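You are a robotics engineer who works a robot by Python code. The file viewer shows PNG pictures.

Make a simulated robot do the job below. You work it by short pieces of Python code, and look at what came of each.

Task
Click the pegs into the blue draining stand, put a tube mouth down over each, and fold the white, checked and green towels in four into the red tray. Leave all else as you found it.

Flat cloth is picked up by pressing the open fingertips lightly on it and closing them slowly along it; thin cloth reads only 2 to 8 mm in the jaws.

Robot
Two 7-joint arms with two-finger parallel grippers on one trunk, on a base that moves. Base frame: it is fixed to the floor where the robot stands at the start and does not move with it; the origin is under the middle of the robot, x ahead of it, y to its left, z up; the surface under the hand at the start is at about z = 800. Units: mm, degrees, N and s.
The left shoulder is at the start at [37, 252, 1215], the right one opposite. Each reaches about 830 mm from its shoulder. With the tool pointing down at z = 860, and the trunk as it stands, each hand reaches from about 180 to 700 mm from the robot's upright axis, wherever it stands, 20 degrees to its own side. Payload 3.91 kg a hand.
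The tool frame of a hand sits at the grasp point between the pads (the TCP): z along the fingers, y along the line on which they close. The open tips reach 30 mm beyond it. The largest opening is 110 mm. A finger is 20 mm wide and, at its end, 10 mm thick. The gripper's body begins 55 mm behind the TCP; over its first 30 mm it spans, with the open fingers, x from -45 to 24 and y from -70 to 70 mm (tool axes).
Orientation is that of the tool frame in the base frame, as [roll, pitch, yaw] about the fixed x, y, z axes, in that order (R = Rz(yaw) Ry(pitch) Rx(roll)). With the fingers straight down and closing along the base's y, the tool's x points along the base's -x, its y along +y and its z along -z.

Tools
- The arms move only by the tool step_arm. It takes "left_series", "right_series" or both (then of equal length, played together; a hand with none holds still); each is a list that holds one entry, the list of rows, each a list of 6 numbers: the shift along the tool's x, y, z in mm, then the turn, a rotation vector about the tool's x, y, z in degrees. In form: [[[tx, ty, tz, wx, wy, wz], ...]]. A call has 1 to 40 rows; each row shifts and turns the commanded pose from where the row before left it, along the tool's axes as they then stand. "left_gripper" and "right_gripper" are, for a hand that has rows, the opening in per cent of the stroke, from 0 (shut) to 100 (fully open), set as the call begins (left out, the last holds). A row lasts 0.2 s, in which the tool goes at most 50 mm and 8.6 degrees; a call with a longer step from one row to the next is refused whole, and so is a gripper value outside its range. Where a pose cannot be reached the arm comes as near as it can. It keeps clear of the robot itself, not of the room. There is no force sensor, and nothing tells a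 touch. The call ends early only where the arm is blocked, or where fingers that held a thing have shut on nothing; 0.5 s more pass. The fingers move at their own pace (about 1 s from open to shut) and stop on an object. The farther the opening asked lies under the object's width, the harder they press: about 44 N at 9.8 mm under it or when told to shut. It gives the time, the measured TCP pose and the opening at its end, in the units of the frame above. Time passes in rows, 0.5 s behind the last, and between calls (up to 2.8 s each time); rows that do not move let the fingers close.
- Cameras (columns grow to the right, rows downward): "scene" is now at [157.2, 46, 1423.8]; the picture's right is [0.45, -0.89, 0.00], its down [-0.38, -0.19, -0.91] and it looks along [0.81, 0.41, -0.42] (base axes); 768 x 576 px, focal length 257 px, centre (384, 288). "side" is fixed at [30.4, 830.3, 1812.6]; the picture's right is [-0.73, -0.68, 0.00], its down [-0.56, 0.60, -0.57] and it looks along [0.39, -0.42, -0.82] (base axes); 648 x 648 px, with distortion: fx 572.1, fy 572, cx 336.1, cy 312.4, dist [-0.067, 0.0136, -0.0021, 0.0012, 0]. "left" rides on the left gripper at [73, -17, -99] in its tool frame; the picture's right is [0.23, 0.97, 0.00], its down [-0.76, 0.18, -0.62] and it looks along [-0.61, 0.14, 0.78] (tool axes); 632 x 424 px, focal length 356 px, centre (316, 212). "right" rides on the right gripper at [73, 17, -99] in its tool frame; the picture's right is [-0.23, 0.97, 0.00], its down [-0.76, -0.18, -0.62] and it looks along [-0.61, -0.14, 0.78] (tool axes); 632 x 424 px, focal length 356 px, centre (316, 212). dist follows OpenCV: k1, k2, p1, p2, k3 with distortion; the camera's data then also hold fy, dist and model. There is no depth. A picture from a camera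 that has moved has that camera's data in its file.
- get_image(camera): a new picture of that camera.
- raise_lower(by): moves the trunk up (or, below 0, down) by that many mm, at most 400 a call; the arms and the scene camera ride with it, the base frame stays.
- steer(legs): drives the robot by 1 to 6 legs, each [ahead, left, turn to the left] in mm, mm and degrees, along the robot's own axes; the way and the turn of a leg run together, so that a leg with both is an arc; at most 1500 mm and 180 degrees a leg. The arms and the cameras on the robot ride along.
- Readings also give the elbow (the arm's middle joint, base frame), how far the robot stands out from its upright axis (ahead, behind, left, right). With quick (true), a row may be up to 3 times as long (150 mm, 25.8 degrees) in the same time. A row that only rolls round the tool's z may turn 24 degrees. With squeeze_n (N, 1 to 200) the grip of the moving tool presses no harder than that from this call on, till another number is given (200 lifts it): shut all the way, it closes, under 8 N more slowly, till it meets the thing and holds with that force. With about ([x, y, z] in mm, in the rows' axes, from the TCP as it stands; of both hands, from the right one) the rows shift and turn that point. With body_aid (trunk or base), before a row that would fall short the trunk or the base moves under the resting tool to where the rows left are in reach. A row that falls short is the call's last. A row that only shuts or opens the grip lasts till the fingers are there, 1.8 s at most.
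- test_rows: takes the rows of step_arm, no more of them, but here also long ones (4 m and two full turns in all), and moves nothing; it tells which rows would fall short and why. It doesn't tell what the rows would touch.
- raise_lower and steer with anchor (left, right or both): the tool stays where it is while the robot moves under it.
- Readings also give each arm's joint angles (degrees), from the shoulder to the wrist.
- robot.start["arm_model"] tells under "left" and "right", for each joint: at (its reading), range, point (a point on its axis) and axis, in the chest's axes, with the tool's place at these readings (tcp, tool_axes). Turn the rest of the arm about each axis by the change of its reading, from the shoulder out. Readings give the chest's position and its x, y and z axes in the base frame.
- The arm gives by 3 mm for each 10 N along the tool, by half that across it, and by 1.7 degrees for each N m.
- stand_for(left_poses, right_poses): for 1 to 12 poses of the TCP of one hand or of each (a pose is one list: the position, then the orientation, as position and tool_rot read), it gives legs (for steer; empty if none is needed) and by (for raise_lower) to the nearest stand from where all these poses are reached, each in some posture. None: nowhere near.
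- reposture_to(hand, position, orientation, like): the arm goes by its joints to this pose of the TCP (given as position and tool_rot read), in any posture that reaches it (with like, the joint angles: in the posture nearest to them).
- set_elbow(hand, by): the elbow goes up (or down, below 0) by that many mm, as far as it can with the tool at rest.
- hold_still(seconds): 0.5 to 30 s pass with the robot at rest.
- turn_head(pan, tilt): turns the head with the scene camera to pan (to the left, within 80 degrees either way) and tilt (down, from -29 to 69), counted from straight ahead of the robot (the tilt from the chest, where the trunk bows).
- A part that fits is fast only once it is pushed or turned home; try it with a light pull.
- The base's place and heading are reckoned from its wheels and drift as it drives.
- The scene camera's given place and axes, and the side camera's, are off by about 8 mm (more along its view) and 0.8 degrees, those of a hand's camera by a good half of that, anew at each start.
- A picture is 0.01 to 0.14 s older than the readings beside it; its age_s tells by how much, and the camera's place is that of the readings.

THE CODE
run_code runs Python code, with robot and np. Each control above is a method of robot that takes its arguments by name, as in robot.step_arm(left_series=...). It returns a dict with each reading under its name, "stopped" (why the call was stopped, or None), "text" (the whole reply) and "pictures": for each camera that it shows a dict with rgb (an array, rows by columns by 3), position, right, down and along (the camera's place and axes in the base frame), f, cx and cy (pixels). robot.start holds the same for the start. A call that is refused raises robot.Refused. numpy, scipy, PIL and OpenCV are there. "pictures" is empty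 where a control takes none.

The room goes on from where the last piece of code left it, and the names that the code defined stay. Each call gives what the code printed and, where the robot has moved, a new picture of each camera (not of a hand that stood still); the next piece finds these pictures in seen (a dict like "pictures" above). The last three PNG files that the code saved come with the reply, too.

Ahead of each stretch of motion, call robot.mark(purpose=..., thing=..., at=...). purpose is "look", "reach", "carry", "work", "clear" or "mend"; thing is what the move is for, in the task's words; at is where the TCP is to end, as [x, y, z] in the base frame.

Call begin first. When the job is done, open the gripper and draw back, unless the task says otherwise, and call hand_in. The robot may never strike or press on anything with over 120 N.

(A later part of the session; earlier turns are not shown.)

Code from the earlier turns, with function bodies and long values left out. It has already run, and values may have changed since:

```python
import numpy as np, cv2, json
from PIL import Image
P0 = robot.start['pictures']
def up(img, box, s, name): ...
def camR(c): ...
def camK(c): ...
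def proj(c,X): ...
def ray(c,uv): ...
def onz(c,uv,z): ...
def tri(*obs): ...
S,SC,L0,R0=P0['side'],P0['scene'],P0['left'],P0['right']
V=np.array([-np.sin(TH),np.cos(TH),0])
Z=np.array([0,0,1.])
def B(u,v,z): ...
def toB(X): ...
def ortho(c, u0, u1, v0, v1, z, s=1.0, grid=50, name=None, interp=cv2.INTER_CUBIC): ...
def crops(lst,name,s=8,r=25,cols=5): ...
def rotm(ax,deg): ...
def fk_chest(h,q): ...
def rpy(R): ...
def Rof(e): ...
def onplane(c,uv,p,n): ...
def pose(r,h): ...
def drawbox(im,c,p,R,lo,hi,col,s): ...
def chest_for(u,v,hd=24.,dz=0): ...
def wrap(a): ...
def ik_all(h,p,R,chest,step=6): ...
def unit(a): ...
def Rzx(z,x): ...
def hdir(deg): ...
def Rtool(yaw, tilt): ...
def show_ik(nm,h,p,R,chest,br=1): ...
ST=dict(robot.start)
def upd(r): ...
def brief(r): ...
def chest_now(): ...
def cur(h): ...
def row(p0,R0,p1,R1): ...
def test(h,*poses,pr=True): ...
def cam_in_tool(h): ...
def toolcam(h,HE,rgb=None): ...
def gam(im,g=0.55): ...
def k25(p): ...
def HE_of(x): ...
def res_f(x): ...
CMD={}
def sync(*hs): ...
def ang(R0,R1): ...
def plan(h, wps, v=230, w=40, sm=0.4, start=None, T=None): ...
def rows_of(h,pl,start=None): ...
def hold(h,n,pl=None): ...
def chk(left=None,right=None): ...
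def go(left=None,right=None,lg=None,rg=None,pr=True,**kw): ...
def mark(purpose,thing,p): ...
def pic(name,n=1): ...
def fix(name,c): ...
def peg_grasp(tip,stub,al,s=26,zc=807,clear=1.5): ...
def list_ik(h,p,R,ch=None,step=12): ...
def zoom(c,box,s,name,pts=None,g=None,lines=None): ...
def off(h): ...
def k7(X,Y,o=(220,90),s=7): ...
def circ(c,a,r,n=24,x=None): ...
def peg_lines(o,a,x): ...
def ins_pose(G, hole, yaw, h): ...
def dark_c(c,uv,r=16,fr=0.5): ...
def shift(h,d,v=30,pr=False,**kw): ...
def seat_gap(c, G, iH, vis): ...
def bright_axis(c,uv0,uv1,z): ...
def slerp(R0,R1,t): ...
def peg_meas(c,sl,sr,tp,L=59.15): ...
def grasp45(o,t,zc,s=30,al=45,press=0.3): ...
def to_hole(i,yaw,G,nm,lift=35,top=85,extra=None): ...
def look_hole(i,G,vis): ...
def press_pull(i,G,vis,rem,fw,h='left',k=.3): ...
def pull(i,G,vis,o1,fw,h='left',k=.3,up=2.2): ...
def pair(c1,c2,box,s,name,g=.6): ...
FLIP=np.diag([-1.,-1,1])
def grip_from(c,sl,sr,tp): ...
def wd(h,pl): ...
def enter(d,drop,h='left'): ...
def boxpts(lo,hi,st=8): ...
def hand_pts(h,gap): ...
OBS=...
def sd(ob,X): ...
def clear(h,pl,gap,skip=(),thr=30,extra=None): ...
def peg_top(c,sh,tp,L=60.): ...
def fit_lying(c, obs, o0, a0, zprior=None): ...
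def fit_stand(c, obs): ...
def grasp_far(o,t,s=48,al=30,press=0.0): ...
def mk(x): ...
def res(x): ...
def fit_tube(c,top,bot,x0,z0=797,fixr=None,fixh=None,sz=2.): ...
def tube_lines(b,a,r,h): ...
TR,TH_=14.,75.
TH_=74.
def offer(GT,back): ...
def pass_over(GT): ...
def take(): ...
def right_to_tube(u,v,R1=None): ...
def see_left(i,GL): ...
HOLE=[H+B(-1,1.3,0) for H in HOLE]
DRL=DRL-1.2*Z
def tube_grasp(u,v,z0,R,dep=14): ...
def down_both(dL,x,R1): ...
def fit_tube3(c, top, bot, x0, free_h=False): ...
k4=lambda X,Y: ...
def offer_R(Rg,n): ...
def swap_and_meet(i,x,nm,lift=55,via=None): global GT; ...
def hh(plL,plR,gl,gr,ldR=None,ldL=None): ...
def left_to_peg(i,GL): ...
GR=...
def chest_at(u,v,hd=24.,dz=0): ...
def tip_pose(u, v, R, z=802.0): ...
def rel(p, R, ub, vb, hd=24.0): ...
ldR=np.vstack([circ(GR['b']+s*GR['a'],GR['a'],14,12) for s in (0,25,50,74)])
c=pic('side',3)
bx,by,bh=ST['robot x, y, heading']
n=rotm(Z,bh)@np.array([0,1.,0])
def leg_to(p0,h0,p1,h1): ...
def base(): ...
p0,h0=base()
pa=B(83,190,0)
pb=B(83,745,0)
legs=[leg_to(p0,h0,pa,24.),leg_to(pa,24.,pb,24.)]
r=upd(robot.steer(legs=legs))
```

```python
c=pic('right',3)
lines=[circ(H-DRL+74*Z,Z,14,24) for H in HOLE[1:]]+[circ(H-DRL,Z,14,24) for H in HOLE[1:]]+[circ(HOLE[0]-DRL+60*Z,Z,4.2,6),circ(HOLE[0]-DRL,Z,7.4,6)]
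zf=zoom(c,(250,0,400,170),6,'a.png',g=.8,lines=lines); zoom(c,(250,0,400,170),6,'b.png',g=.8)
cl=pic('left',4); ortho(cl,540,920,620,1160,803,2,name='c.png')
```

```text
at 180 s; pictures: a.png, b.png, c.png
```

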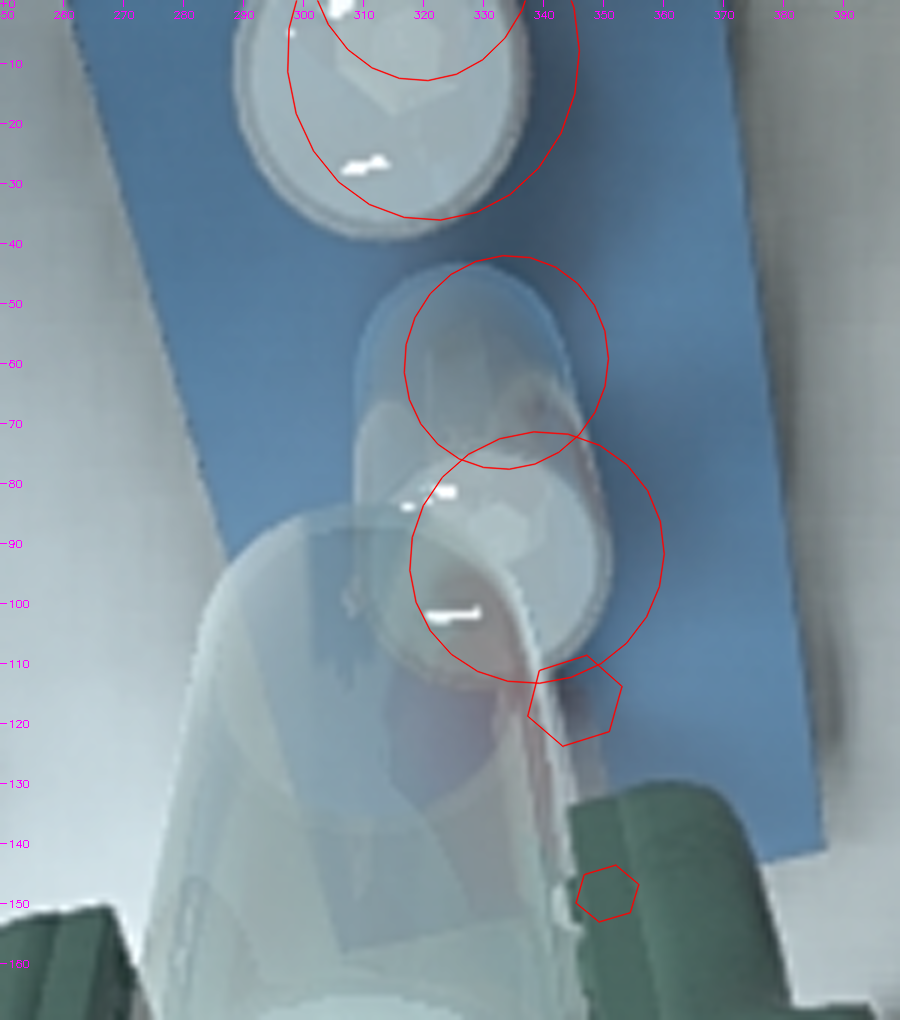

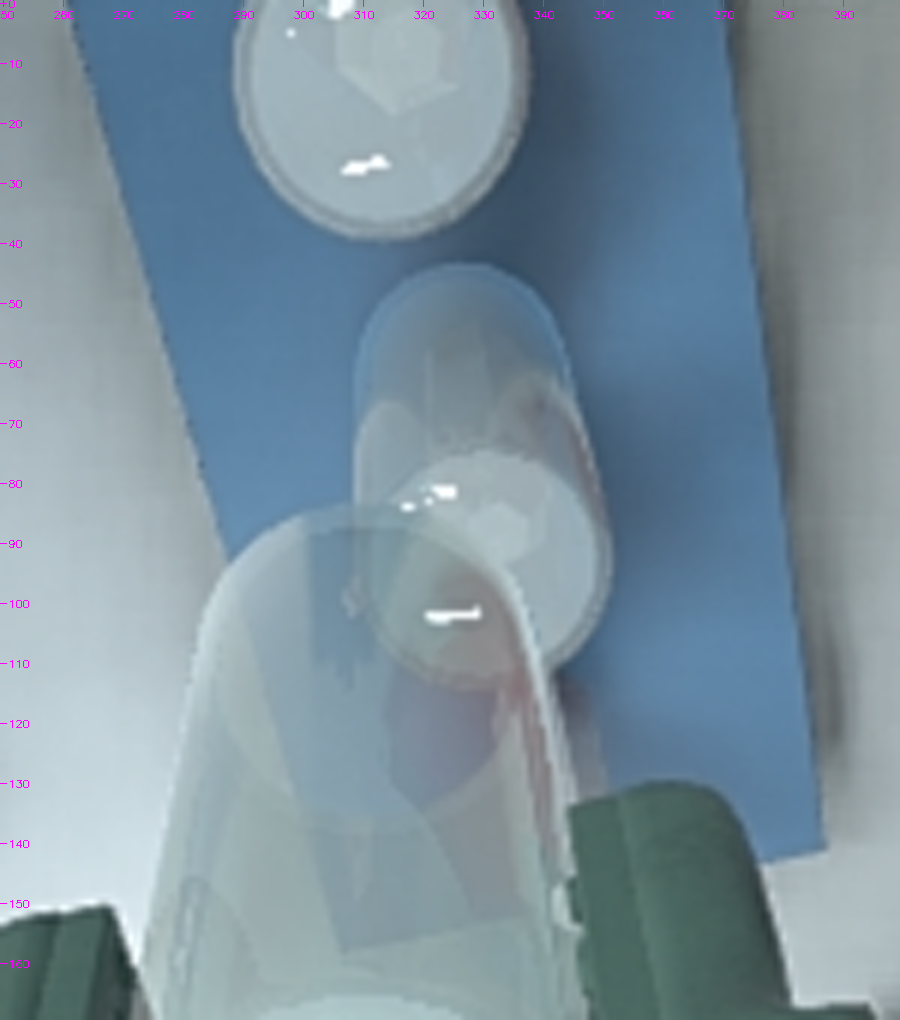

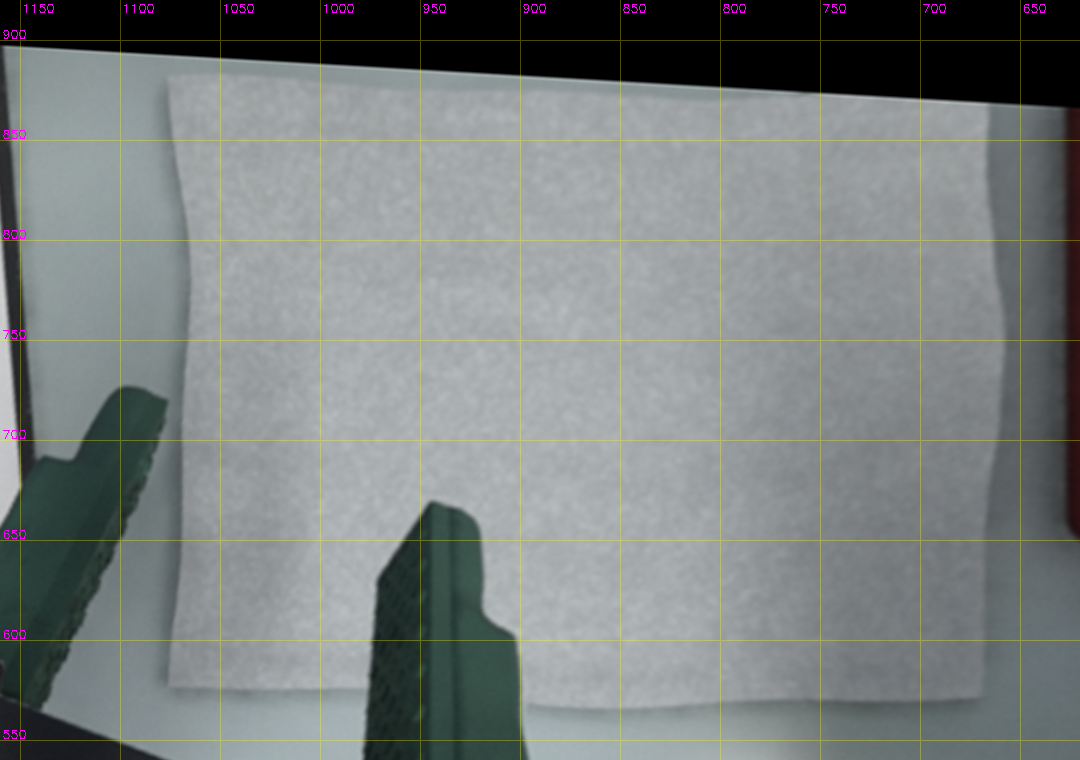

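```python
zp=HOLE[0][2]-DRL[2]
ds=[toB(onz(c,zf(497,532),zp+60)-(HOLE[1]-DRL)),toB(onz(c,zf(480,570),zp+74)-(HOLE[1]-DRL)),toB(onz(c,zf(381,75),zp+74)-(HOLE[2]-DRL)),toB(onz(c,zf(460,365),zp)-(HOLE[1]-DRL))]; print(np.array(ds))
dr=np.mean(ds,0); H0=HOLE[0]-DRL+B(dr[0],dr[1],0); print(toB(H0))
Rp=Rtool(-90,0); p1=H0+(60+11+TH_)*Z-Rp@GR['b']-B(-1.2,-.6,0)
p,R=CMD['right']
pl=plan('right',[(p1+25*Z,Rp,160),(p1,Rp,80)]); clear('right',pl,28,extra=ldR,thr=25)
mark('carry','tube',p1-70*Z)
if chk(right=pl): go(right=pl)
c=pic('right',3); pt,Rt=c['tool']
zf=zoom(c,(240,0,400,200),5,'a.png',g=.8,lines=tube_lines(pt+Rt@GR['b'],Rt@GR['a'],TR,TH_)+[circ(H0+60*Z,Z,4.2,6),circ(H0,Z,7.4,6)]+[circ(H0+50*V+74*Z,Z,14,24),circ(H0+50*V,Z,14,24)])
print(toB(pt+Rt@(GR['b']+74*GR['a'])-H0))
```

```text
[[-4.  -0.8 60. ]
 [-6.2  0.6 74. ]
 [-5.1  0.  74. ]
 [-6.1  1.5  0. ]]
[558.8 333.4 814. ]
clear right {('peg1', 'load'): (19, 4), ('peg0', 'load'): (5, 6)}
test(7 rows): every row is in reach
t=181.9 stopped=None
 left: uvz=[ 588.1 1081.2 1059.6] gap=48.0 q=[-12, 99, 40, 129, -111, 43, 38] elb=[ 216. 1331. 1195.]
 right: uvz=[560.2 332.5 960.6] gap=28.2 q=[98, 69, -69, 102, -95, 97, -59] elb=[ 284.  201. 1119.]
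   right meas-cmd [ 0.1 -0.8 -0.7] ang 0.28
[ 1.6 -0.  70. ]
at 182 s; pictures: scene, right, side, a.png
```

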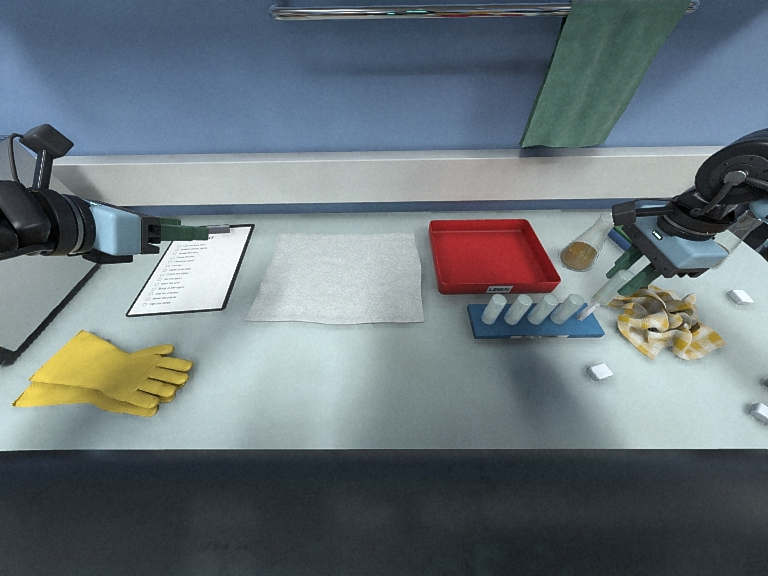

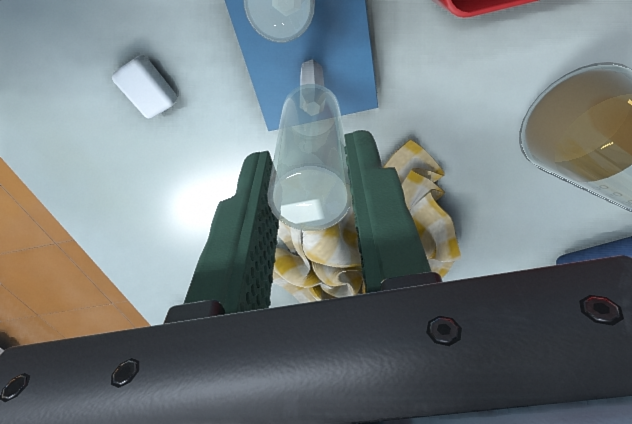

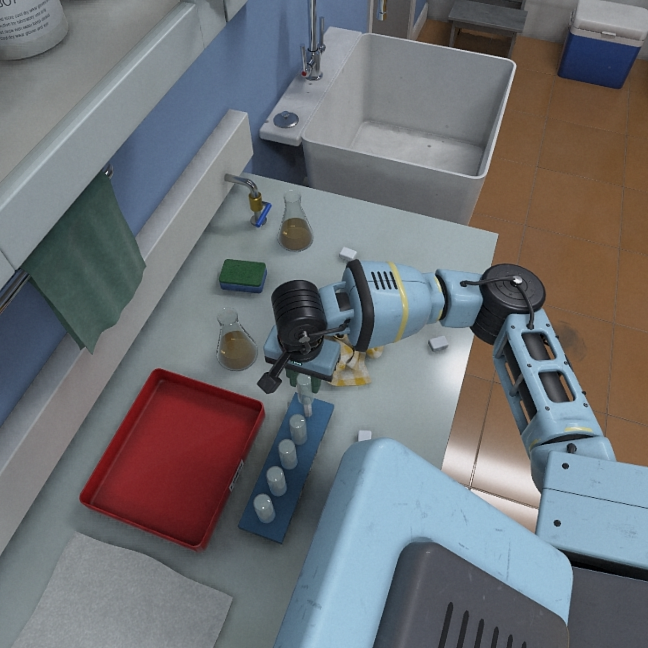

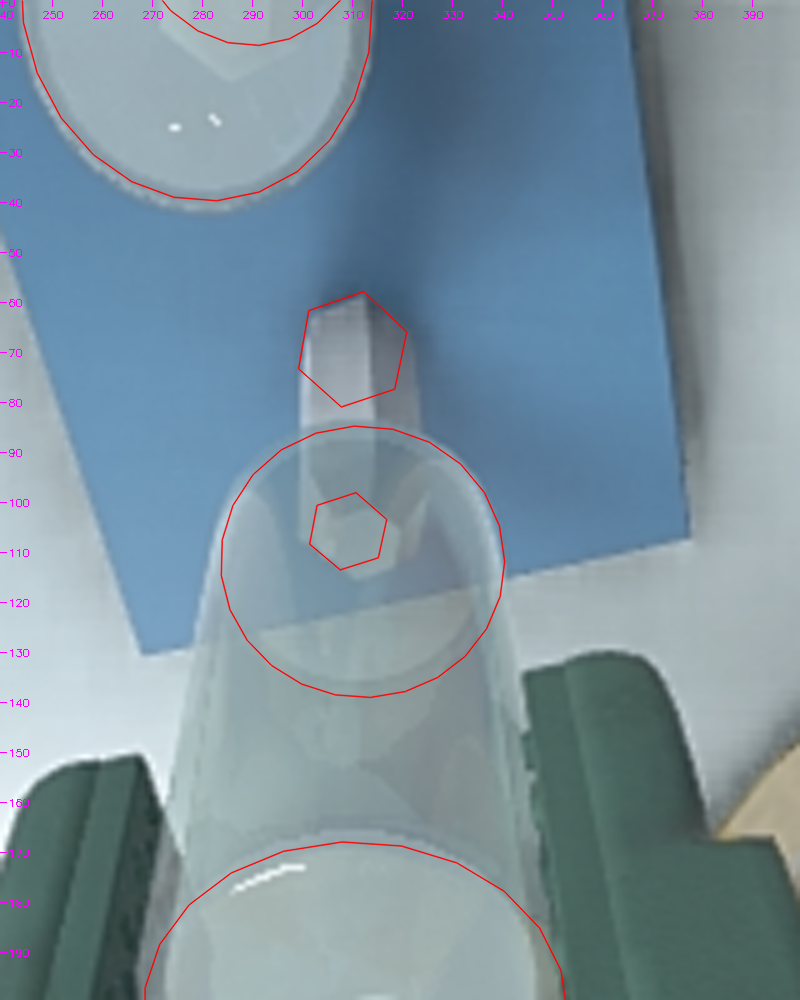

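```python
p,R=CMD['right']; d=B(-.6,-1.5,-69.5)
pl=plan('right',[(p+d*[1,1,0]-8*Z,R,60),(p+d+10*Z,R,110),(p+d,R,35)],sm=.3)
if chk(right=pl):
    o0=off('right'); go(right=pl,pr=False); print('give',toB(off('right')-o0),toB(cur('right')[0]),ST['right_finger_gap'])
c=pic('right',3); pt,Rt=c['tool']
zf=zoom(c,(240,40,400,240),5,'a.png',g=.8,lines=tube_lines(pt+Rt@GR['b'],Rt@GR['a'],TR,TH_))
cs=pic('scene',4); ortho(cs,300,950,300,1250,800,1.1,name='b.png'); pass
```

```text
test(6 rows): every row is in reach
give [-0.2 -0.1  0.6] [559.3 330.9 891.7] 28.2
at 184 s; pictures: scene, right, side, a.png, b.png
```

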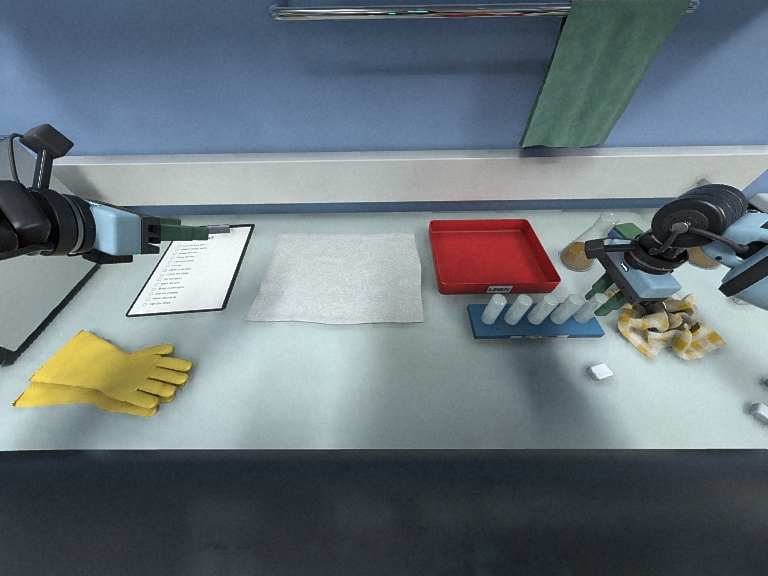

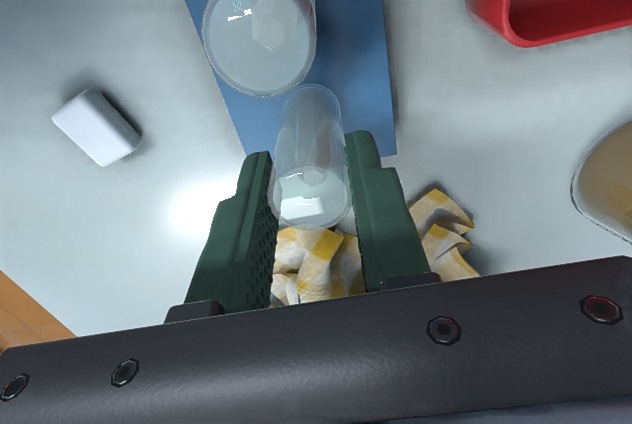

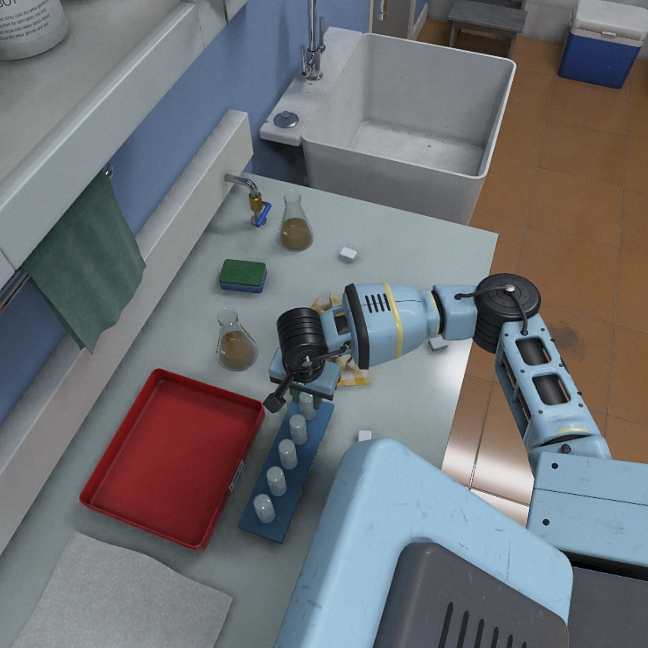

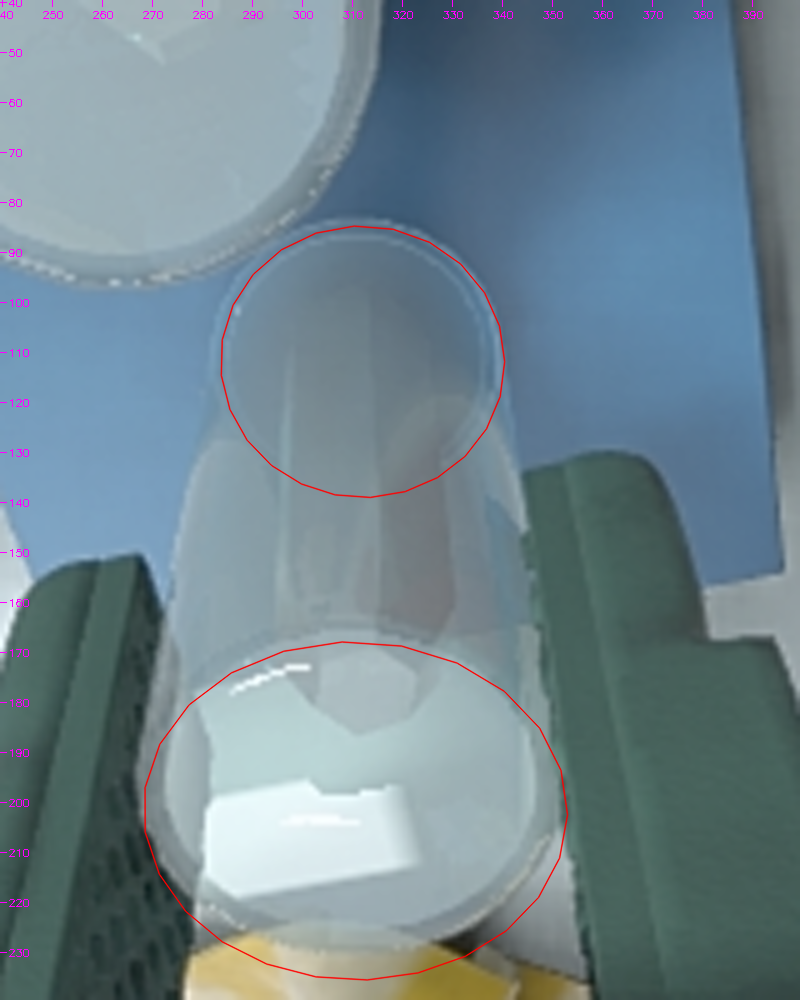

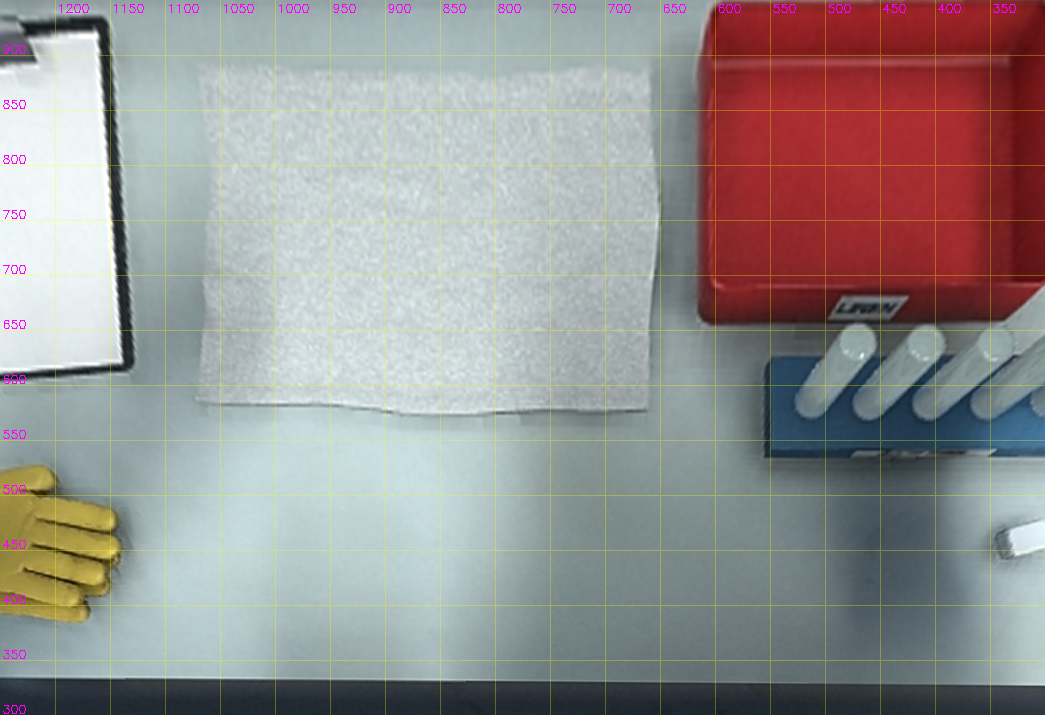

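```python
OBS['peg0']=('cyl',*toB(HOLE[0])[:2],[(800,15),(896,15)])
OBS['gloves']=('box',(380,1135,800),(550,1480,830)); OBS['clip']=('box',(605,1125,800),(940,1380,815))
p,R=CMD['right']; mark('clear','tube',p+55*Z)
go(right=hold('right',1),rg=50,pr=False); print(ST['right_finger_gap'])
Rn=Rtool(0,0); Rf=Rtool(0,43)@FLIP
pn=tip_pose(585,872,Rn,798+30); pf=tip_pose(856,872,Rf,804+30)
plR=plan('right',[(p+58*Z,R,150),(B(540,560,965),slerp(R,Rn,.45)),(pn+B(-10,-90,50),slerp(R,Rn,.95)),(pn,Rn,160)],v=250,w=42)
plL=plan('left',[(pf+B(-25,20,35),Rf),(pf,Rf,120)],T=len(plR)-2)
clear('right',plR,50,thr=25); clear('left',plL,50); print(min(hh(plL,plR,50,50)),wd('left',plL)[-1],wd('right',plR)[-1])
mark('reach','white towel',pn-30*Z)
if chk(left=plL,right=plR): go(left=plL,right=plR,lg=50)
cr=pic('right',3); ortho(cr,540,900,640,1100,800,2,name='a.png'); cl=pic('left',3); ortho(cl,700,920,700,1050,805,2.5,name='b.png'); pass
```

```text
50.2
clear right {('peg0', 'fing'): (5, 1), ('peg1', 'fing'): (24, 2)}
clear left {}
34 598.0 584.0
test(18 rows): left hand would fall short: row 11, 12, 13, 14, 15, 16 (row 11: joint 1, 2 at its end (1 is at the shoulder); short by 30.0 mm and 2.0 degrees; another posture of the arm reaches the last pose; with body_aid the robot looks for a place from which the rows are in reach)
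at 184 s; pictures: scene, right, side, a.png, b.png
```

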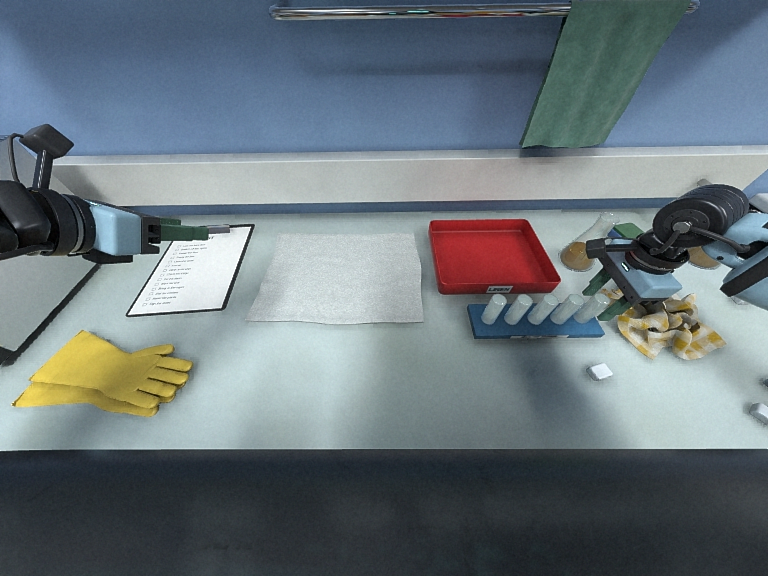

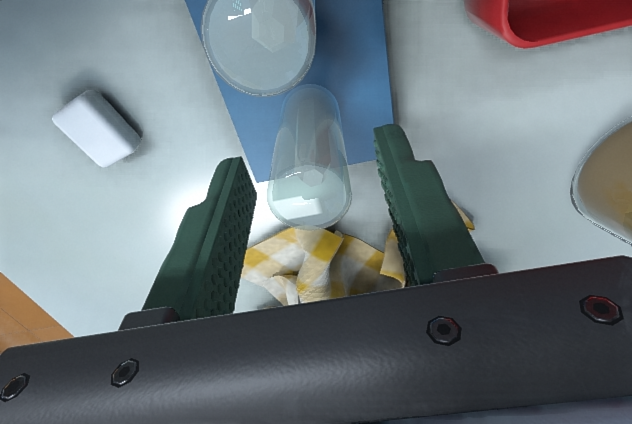

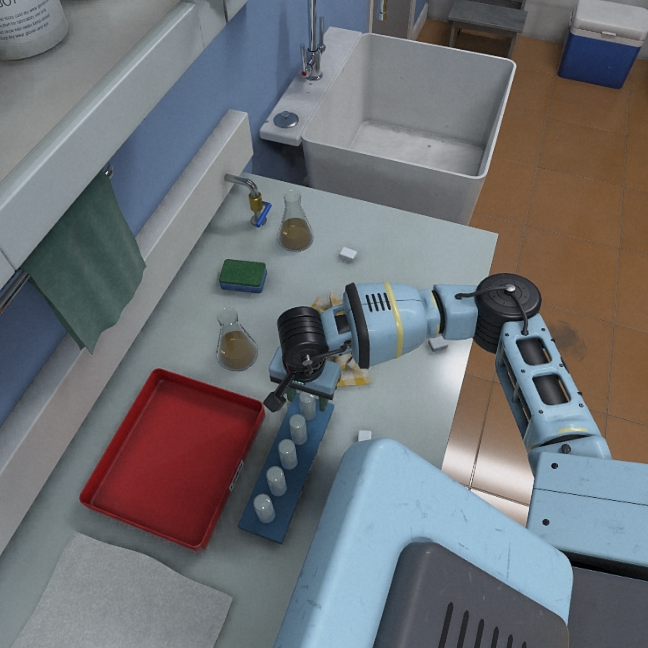

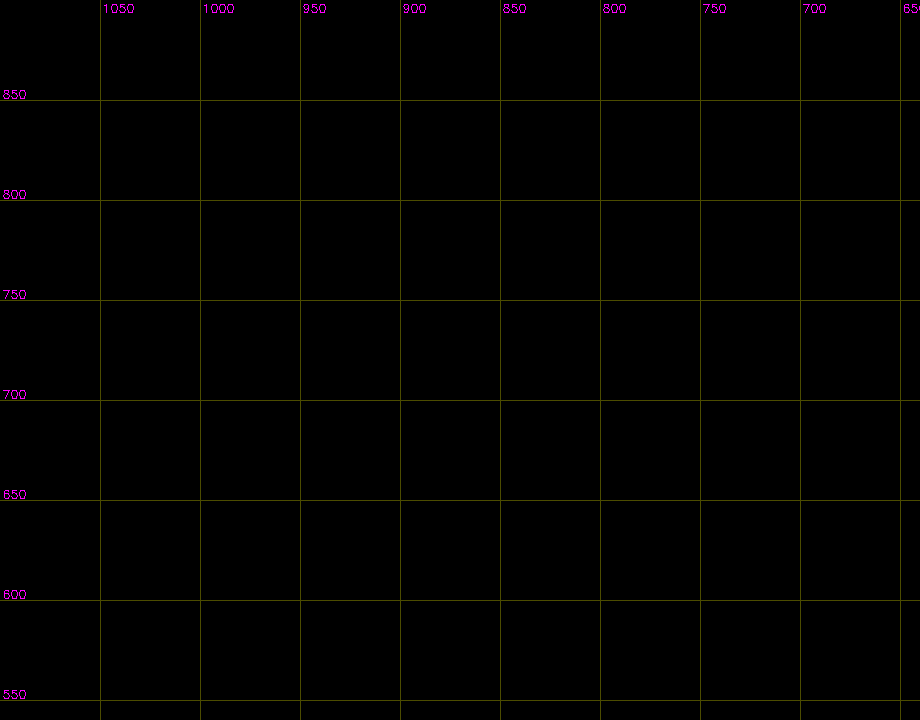

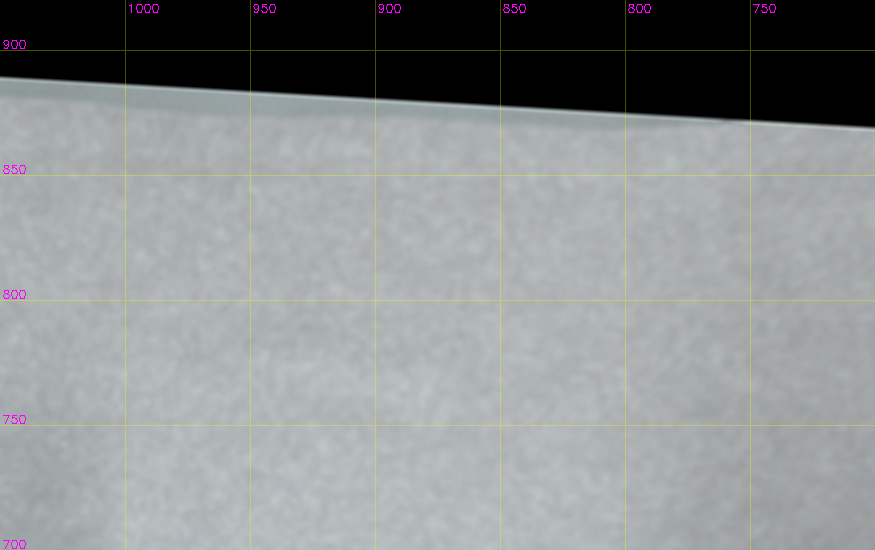

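```python
p,R=CMD['right']; pl_,Rl_=CMD['left']
for yr,tr_,yl,tl in [(15,28,-15,45),(20,30,-20,45),(10,25,-20,45)]:
  Rn=Rtool(yr,tr_); Rf=Rtool(yl,tl)@FLIP
  pn=tip_pose(585,872,Rn,798+30); pf=tip_pose(856,872,Rf,804+30)
  print('wrists',toB(pn-190*Rn[:,2]),toB(pf-190*Rf[:,2])); show_ik('n','right',pn,Rn,chest_now()); show_ik('f','left',pf,Rf,chest_now())
  plR=plan('right',[(p+58*Z,R,150),(B(530,560,975),slerp(R,Rn,.45)),(pn+B(-10,-90,50),slerp(R,Rn,.95)),(pn,Rn,160)],v=250,w=42)
  for via in [B(620,1040,940),B(640,990,950),B(600,1000,1000)]:
    plL=plan('left',[(via,Rf),(pf+B(-35,20,25),Rf),(pf,Rf,120)],T=len(plR)-2)
    print(min(hh(plL,plR,50,50))); chk(left=plL,right=plR)
```

```text
wrists [ 493.8  847.6 1026.9] [712.6 910.4 996.6]
n right n 19 marg 21 [  96.   -2.  -91.   87. -136.   82. -104.] elb [ 459.  541. 1042.] d 506 elb z 940..1250
f left n 21 marg 41 [ 106.   18. -102.   57. -122.   35.   46.] elb [ 471. 1078. 1090.] d 591 elb z 957..1166
87
test(20 rows): left hand would fall short: row 13, 14, 15, 16, 17, 18 (row 13: joint 1, 2 at its end (1 is at the shoulder); short by 14.0 mm and 0.0 degrees; another posture of the arm reaches the last pose; with body_aid the robot looks for a place from which the rows are in reach)
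87
test(20 rows): left hand would fall short: row 13, 14, 15, 16, 17, 18 (row 13: joint 1, 2 at its end (1 is at the shoulder); short by 19.0 mm and 0.0 degrees; another posture of the arm reaches the last pose; with body_aid the robot looks for a place from which the rows are in reach)
87
test(20 rows): left hand would fall short: row 13, 14, 15, 16, 17, 18 (row 13: joint 1, 2 at its end (1 is at the shoulder); short by 19.0 mm and 0.0 degrees; another posture of the arm reaches the last pose; with body_aid the robot looks for a place from which the rows are in reach)
wrists [ 489.8  837.3 1023.5] [716.5 922.8 996.6]
n right n 19 marg 23 [  96.   -0.  -92.   89. -138.   79. -107.] elb [ 460.  531. 1042.] d 497 elb z 937..1253
f left n 22 marg 42 [ 100.   19.  -90.   56. -121.   36.   32.] elb [ 464. 1086. 1067.] d 593 elb z 955..1165
97
test(20 rows): left hand would fall short: row 13, 14, 15, 16, 17, 18 (row 13: joint 1, 2 at its end (1 is at the shoulder); short by 8.0 mm and 0.0 degrees; another posture of the arm reaches the last pose; with body_aid the robot looks for a place from which the rows are in reach)
97
test(20 rows): left hand would fall short: row 13, 14, 15, 16, 17, 18 (row 13: joint 1, 2 at its end (1 is at the shoulder); short by 13.0 mm and 0.0 degrees; another posture of the arm reaches the last pose; with body_aid the robot looks for a place from which the rows are in reach)
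97
test(20 rows): left hand would fall short: row 13, 14, 15, 16, 17, 18 (row 13: joint 1, 2 at its end (1 is at the shoulder); short by 12.0 mm and 0.0 degrees; another posture of the arm reaches the last pose; with body_aid the robot looks for a place from which the rows are in reach)
wrists [ 502.4  857.4 1031.6] [716.5 922.8 996.6]
n right n 19 marg 19 [  96.   -4.  -90.   84. -134.   84. -102.] elb [ 458.  552. 1044.] d 518 elb z 947..1245
f left n 22 marg 42 [ 100.   19.  -90.   56. -121.   36.   32.] elb [ 464. 1086. 1067.] d 593 elb z 955..1165
87
test(19 rows): left hand would fall short: row 13, 14, 15, 16, 17 (row 13: joint 1, 2 at its end (1 is at the shoulder); short by 28.0 mm and 0.0 degrees; another posture of the arm reaches the last pose; with body_aid the robot looks for a place from which the rows are in reach)
87
test(19 rows): left hand would fall short: row 12, 13, 14, 15, 16, 17 (row 12: joint 1, 2 at its end (1 is at the shoulder); short by 6.0 mm and 0.0 degrees; another posture of the arm reaches the last pose; with body_aid the robot looks for a place from which the rows are in reach)
87
test(19 rows): left hand would fall short: row 12, 13, 14, 15, 16, 17 (row 12: joint 1, 2 at its end (1 is at the shoulder); short by 5.0 mm and 0.0 degrees; another posture of the arm reaches the last pose; with body_aid the robot looks for a place from which the rows are in reach)
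at 184 s; pictures: scene, side
```

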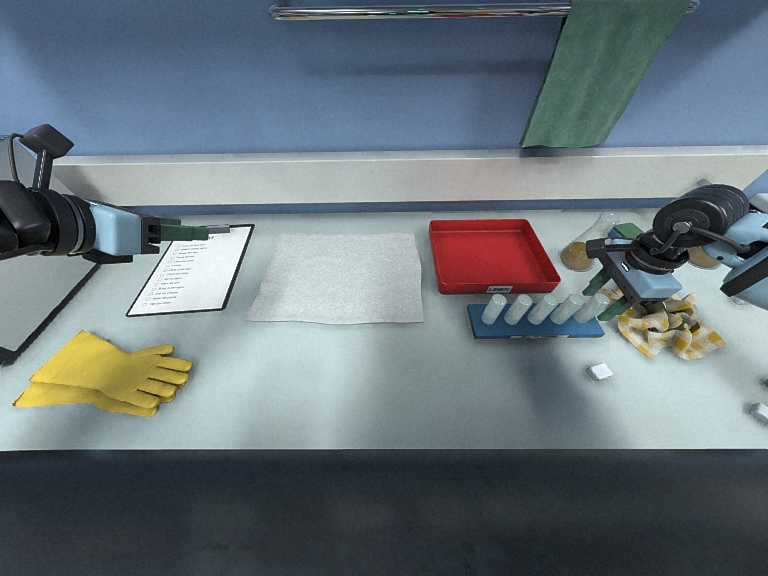

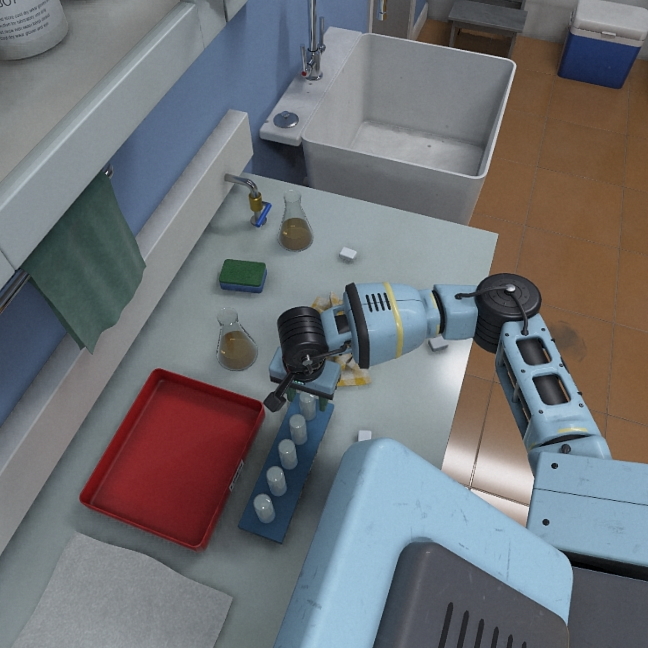

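```python
Rn=Rtool(15,28); Rf=Rtool(-15,45)@FLIP
pn=tip_pose(585,872,Rn,798+30); pf=tip_pose(856,872,Rf,804+30)
pq=pf+B(-70,35,75)
S_=[t for t in ik_all('left',pq,Rf,chest_now()) if t[1][5]>0 and t[1][1]<90]
for t in S_: print(round(t[0]),t[1].round().tolist(),toB(t[2]).round())
```

```text
1 [67.0, 8.0, -19.0, 88.0, -163.0, 80.0, 7.0] [ 391. 1042.  922.]
4 [68.0, 12.0, -24.0, 88.0, -160.0, 78.0, 11.0] [ 395. 1061.  930.]
7 [70.0, 16.0, -29.0, 88.0, -157.0, 77.0, 15.0] [ 398. 1080.  939.]
10 [72.0, 19.0, -34.0, 88.0, -154.0, 75.0, 20.0] [ 402. 1097.  951.]
14 [75.0, 22.0, -39.0, 88.0, -150.0, 73.0, 23.0] [ 406. 1112.  964.]
16 [78.0, 25.0, -45.0, 88.0, -148.0, 71.0, 27.0] [ 411. 1127.  979.]
19 [81.0, 28.0, -51.0, 88.0, -145.0, 68.0, 31.0] [ 415. 1139.  995.]
22 [85.0, 30.0, -57.0, 88.0, -142.0, 66.0, 35.0] [ 419. 1150. 1013.]
25 [89.0, 32.0, -64.0, 88.0, -139.0, 63.0, 39.0] [ 423. 1158. 1032.]
27 [93.0, 34.0, -71.0, 88.0, -137.0, 60.0, 42.0] [ 427. 1165. 1051.]
29 [98.0, 35.0, -78.0, 88.0, -135.0, 57.0, 46.0] [ 431. 1170. 1071.]
31 [103.0, 35.0, -85.0, 88.0, -133.0, 54.0, 50.0] [ 435. 1172. 1092.]
33 [108.0, 36.0, -92.0, 88.0, -131.0, 51.0, 53.0] [ 438. 1173. 1112.]
35 [113.0, 35.0, -100.0, 88.0, -129.0, 47.0, 57.0] [ 441. 1171. 1133.]
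36 [117.0, 34.0, -107.0, 88.0, -128.0, 44.0, 61.0] [ 444. 1167. 1153.]
33 [122.0, 33.0, -114.0, 88.0, -126.0, 40.0, 65.0] [ 446. 1161. 1173.]
26 [126.0, 31.0, -121.0, 88.0, -125.0, 37.0, 69.0] [ 449. 1153. 1193.]
20 [130.0, 29.0, -127.0, 88.0, -125.0, 33.0, 73.0] [ 450. 1142. 1211.]
14 [133.0, 26.0, -133.0, 88.0, -124.0, 30.0, 78.0] [ 452. 1130. 1228.]
8 [137.0, 23.0, -139.0, 88.0, -125.0, 26.0, 83.0] [ 452. 1117. 1244.]
3 [139.0, 20.0, -144.0, 88.0, -126.0, 23.0, 89.0] [ 453. 1102. 1258.]
at 184 s; pictures: none, as the robot has not moved
```

```python
def qpath(h,q1,n=12):
    q0=np.array(ST[h+'_joint angles']); cp,cR=chest_now(); out=[]
    for s in np.linspace(0,1,n):
        t,Rr,pts,_=fk_chest(h,q0+(np.array(q1)-q0)*s); out.append((cp+cR@t,cR@Rr))
    return out
q1=[98,35,-78,88,-135,57,46]
qp=qpath('left',q1); print(np.array([toB(p) for p,_ in qp]).round()); res_=clear('left',qp,50,thr=60)
```

```text
[[ 588. 1082. 1060.]
 [ 597. 1137. 1049.]
 [ 602. 1178. 1029.]
 [ 609. 1201. 1001.]
 [ 621. 1203.  969.]
 [ 638. 1186.  939.]
 [ 661. 1153.  915.]
 [ 686. 1107.  900.]
 [ 711. 1054.  896.]
 [ 733. 1001.  901.]
 [ 754.  952.  914.]
 [ 773.  912.  936.]]
clear left {('clip', 'fing'): (47, 7), ('bench', 'fing'): (56, 8)}
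at 184 s; pictures: none, as the robot has not moved
```

```python
mark('reach','white towel',pf-30*Z)
r=upd(robot.reposture_to(hand='left',position=[float(x) for x in pq],orientation=[float(x) for x in rpy(Rf)],like=[float(x) for x in q1])); print(r['stopped']); brief(r)
sync('left')
p,R=CMD['right']
plR=plan('right',[(p+58*Z,R,150),(B(530,560,975),slerp(R,Rn,.45)),(pn+B(-10,-90,50),slerp(R,Rn,.95)),(pn,Rn,160)],v=260,w=42)
plL=plan('left',[(pf,Rf,110)])
clear('right',plR,50,thr=25); print(min(hh(plL,plR,50,50)))
mark('reach','white towel',pn-30*Z)
if chk(left=plL,right=plR): go(left=plL,right=plR,lg=50)
cr=pic('right',3); ortho(cr,540,900,640,1100,800,2,name='a.png'); cl=pic('left',3); ortho(cl,700,920,700,1050,805,2.5,name='b.png'); pass
```

```text
None
t=188.8 stopped=None
 left: uvz=[772.5 910.2 937.6] gap=48.0 q=[96, 34, -75, 88, -136, 58, 45] elb=[ 429. 1168. 1063.]
 right: uvz=[559.4 330.7 891.5] gap=50.2 q=[92, 69, -73, 101, -98, 87, -60] elb=[ 280.  201. 1103.]
clear right {('peg0', 'fing'): (5, 1)}
87
test(20 rows): every row is in reach
t=193.1 stopped=None
 left: uvz=[841.9 875.2 861.3] gap=51.1 q=[94, 18, -76, 57, -134, 44, 34] elb=[ 457. 1077. 1038.]
 right: uvz=[580.4 870.7 859.1] gap=50.2 q=[100, -2, -95, 87, -133, 78, -101] elb=[ 465.  543. 1062.]
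   left meas-cmd [-0.5 -0.4 -1. ] ang 0.41
   right meas-cmd [ 0.5  0.1 -0.1] ang 0.32
at 193 s; pictures: scene, right, left, side, a.png, b.png
```

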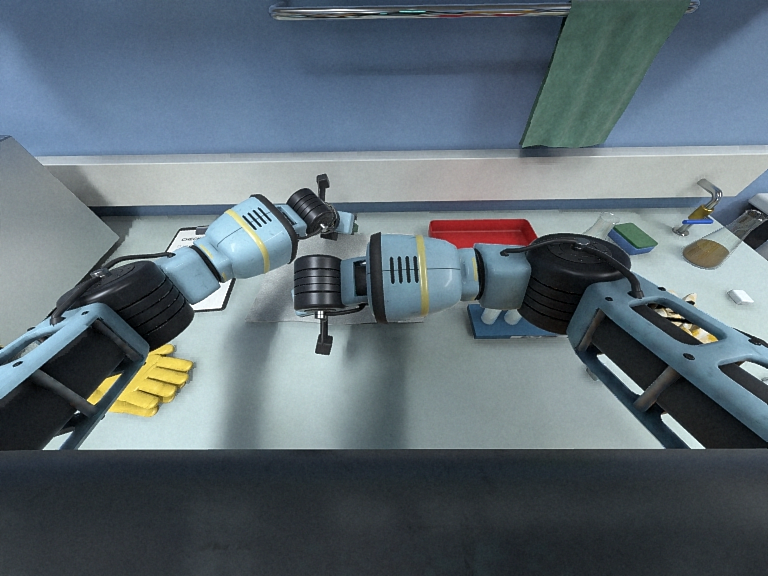

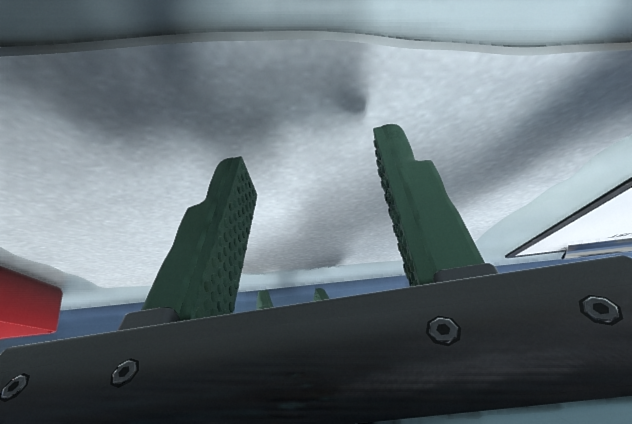

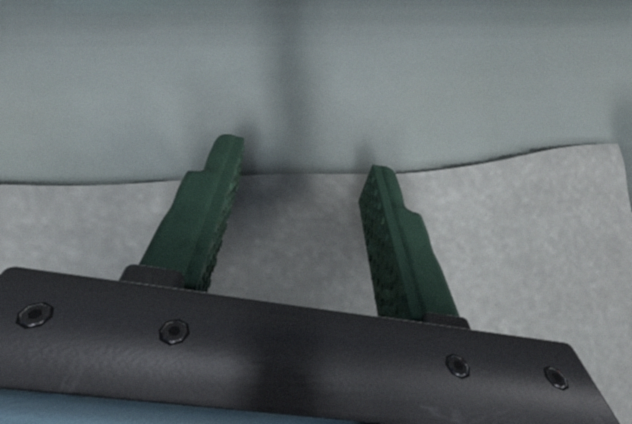

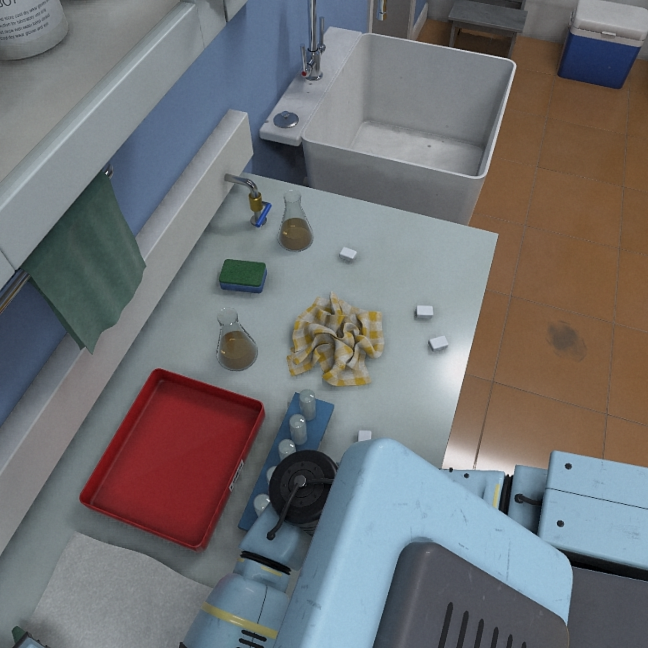

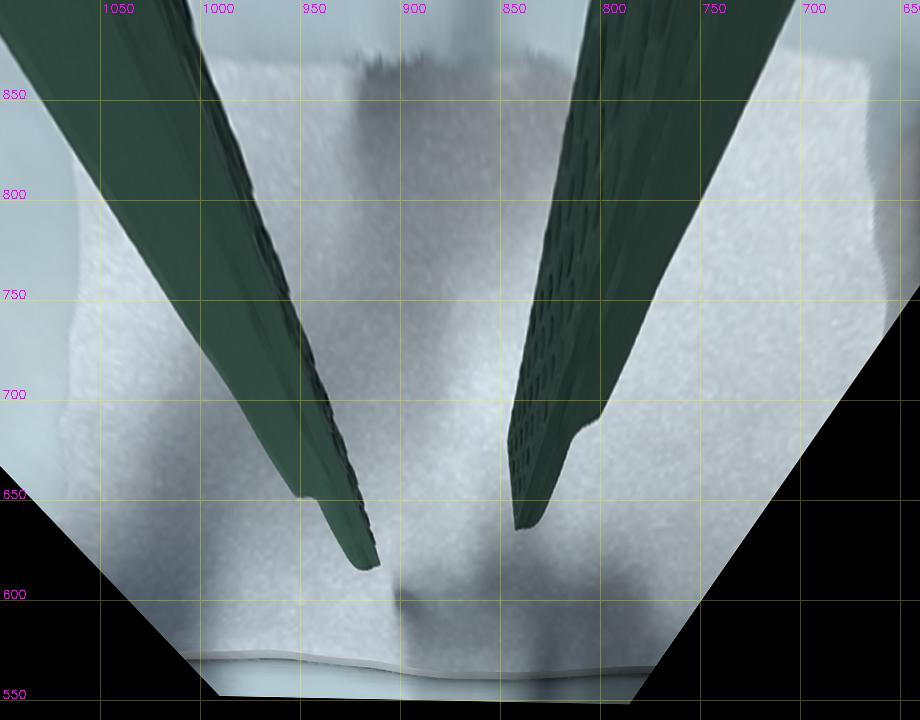

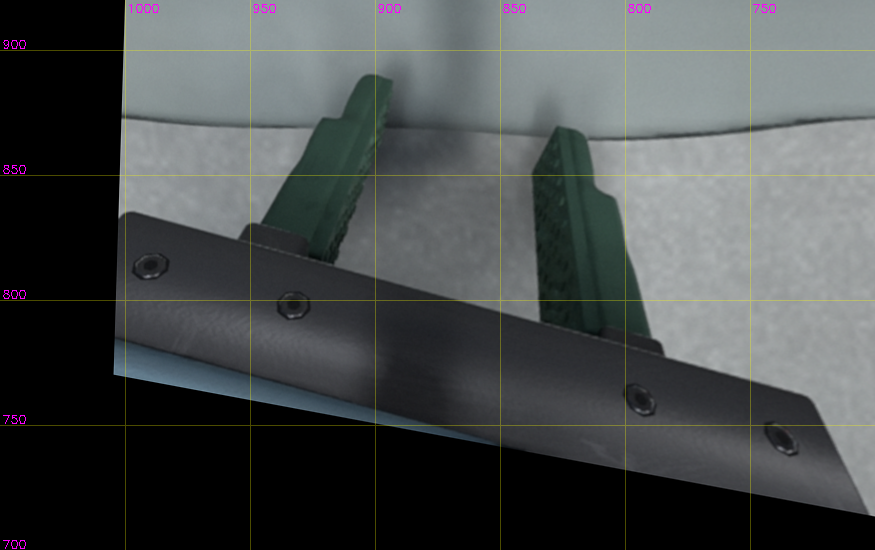

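```python
def tipof(h,P=None):
    p,R=P if P is not None else cur(h); s=-np.sign(R[2,0])*10 if abs(R[2,0])>.02 else 0
    return toB(p+30*R[:,2]+s*R[:,0])
pn=tip_pose(585,866,Rn,799.5); pf=tip_pose(848,869,Rf,804)
plR=plan('right',[(pn+8*Z,Rn,70),(pn,Rn,25)],sm=.2); plL=plan('left',[(pf+8*Z,Rf,70),(pf,Rf,25)],sm=.2)
oL,oR=off('left'),off('right')
if chk(left=plL,right=plR): go(left=plL,right=plR,pr=False)
print('L',tipof('left'),toB(off('left')-oL),ang(cur('left')[1],Rf),'R',tipof('right'),toB(off('right')-oR),ang(cur('right')[1],Rn))
```

```text
test(5 rows): every row is in reach
L [848.2 868.3 806.3] [ 0.5 -0.1  3.2] 0.6625553226869715 R [585.1 865.  800.3] [-0.5 -1.1  0.9] 0.33427406938324417
at 195 s; pictures: scene, right, left, side
```

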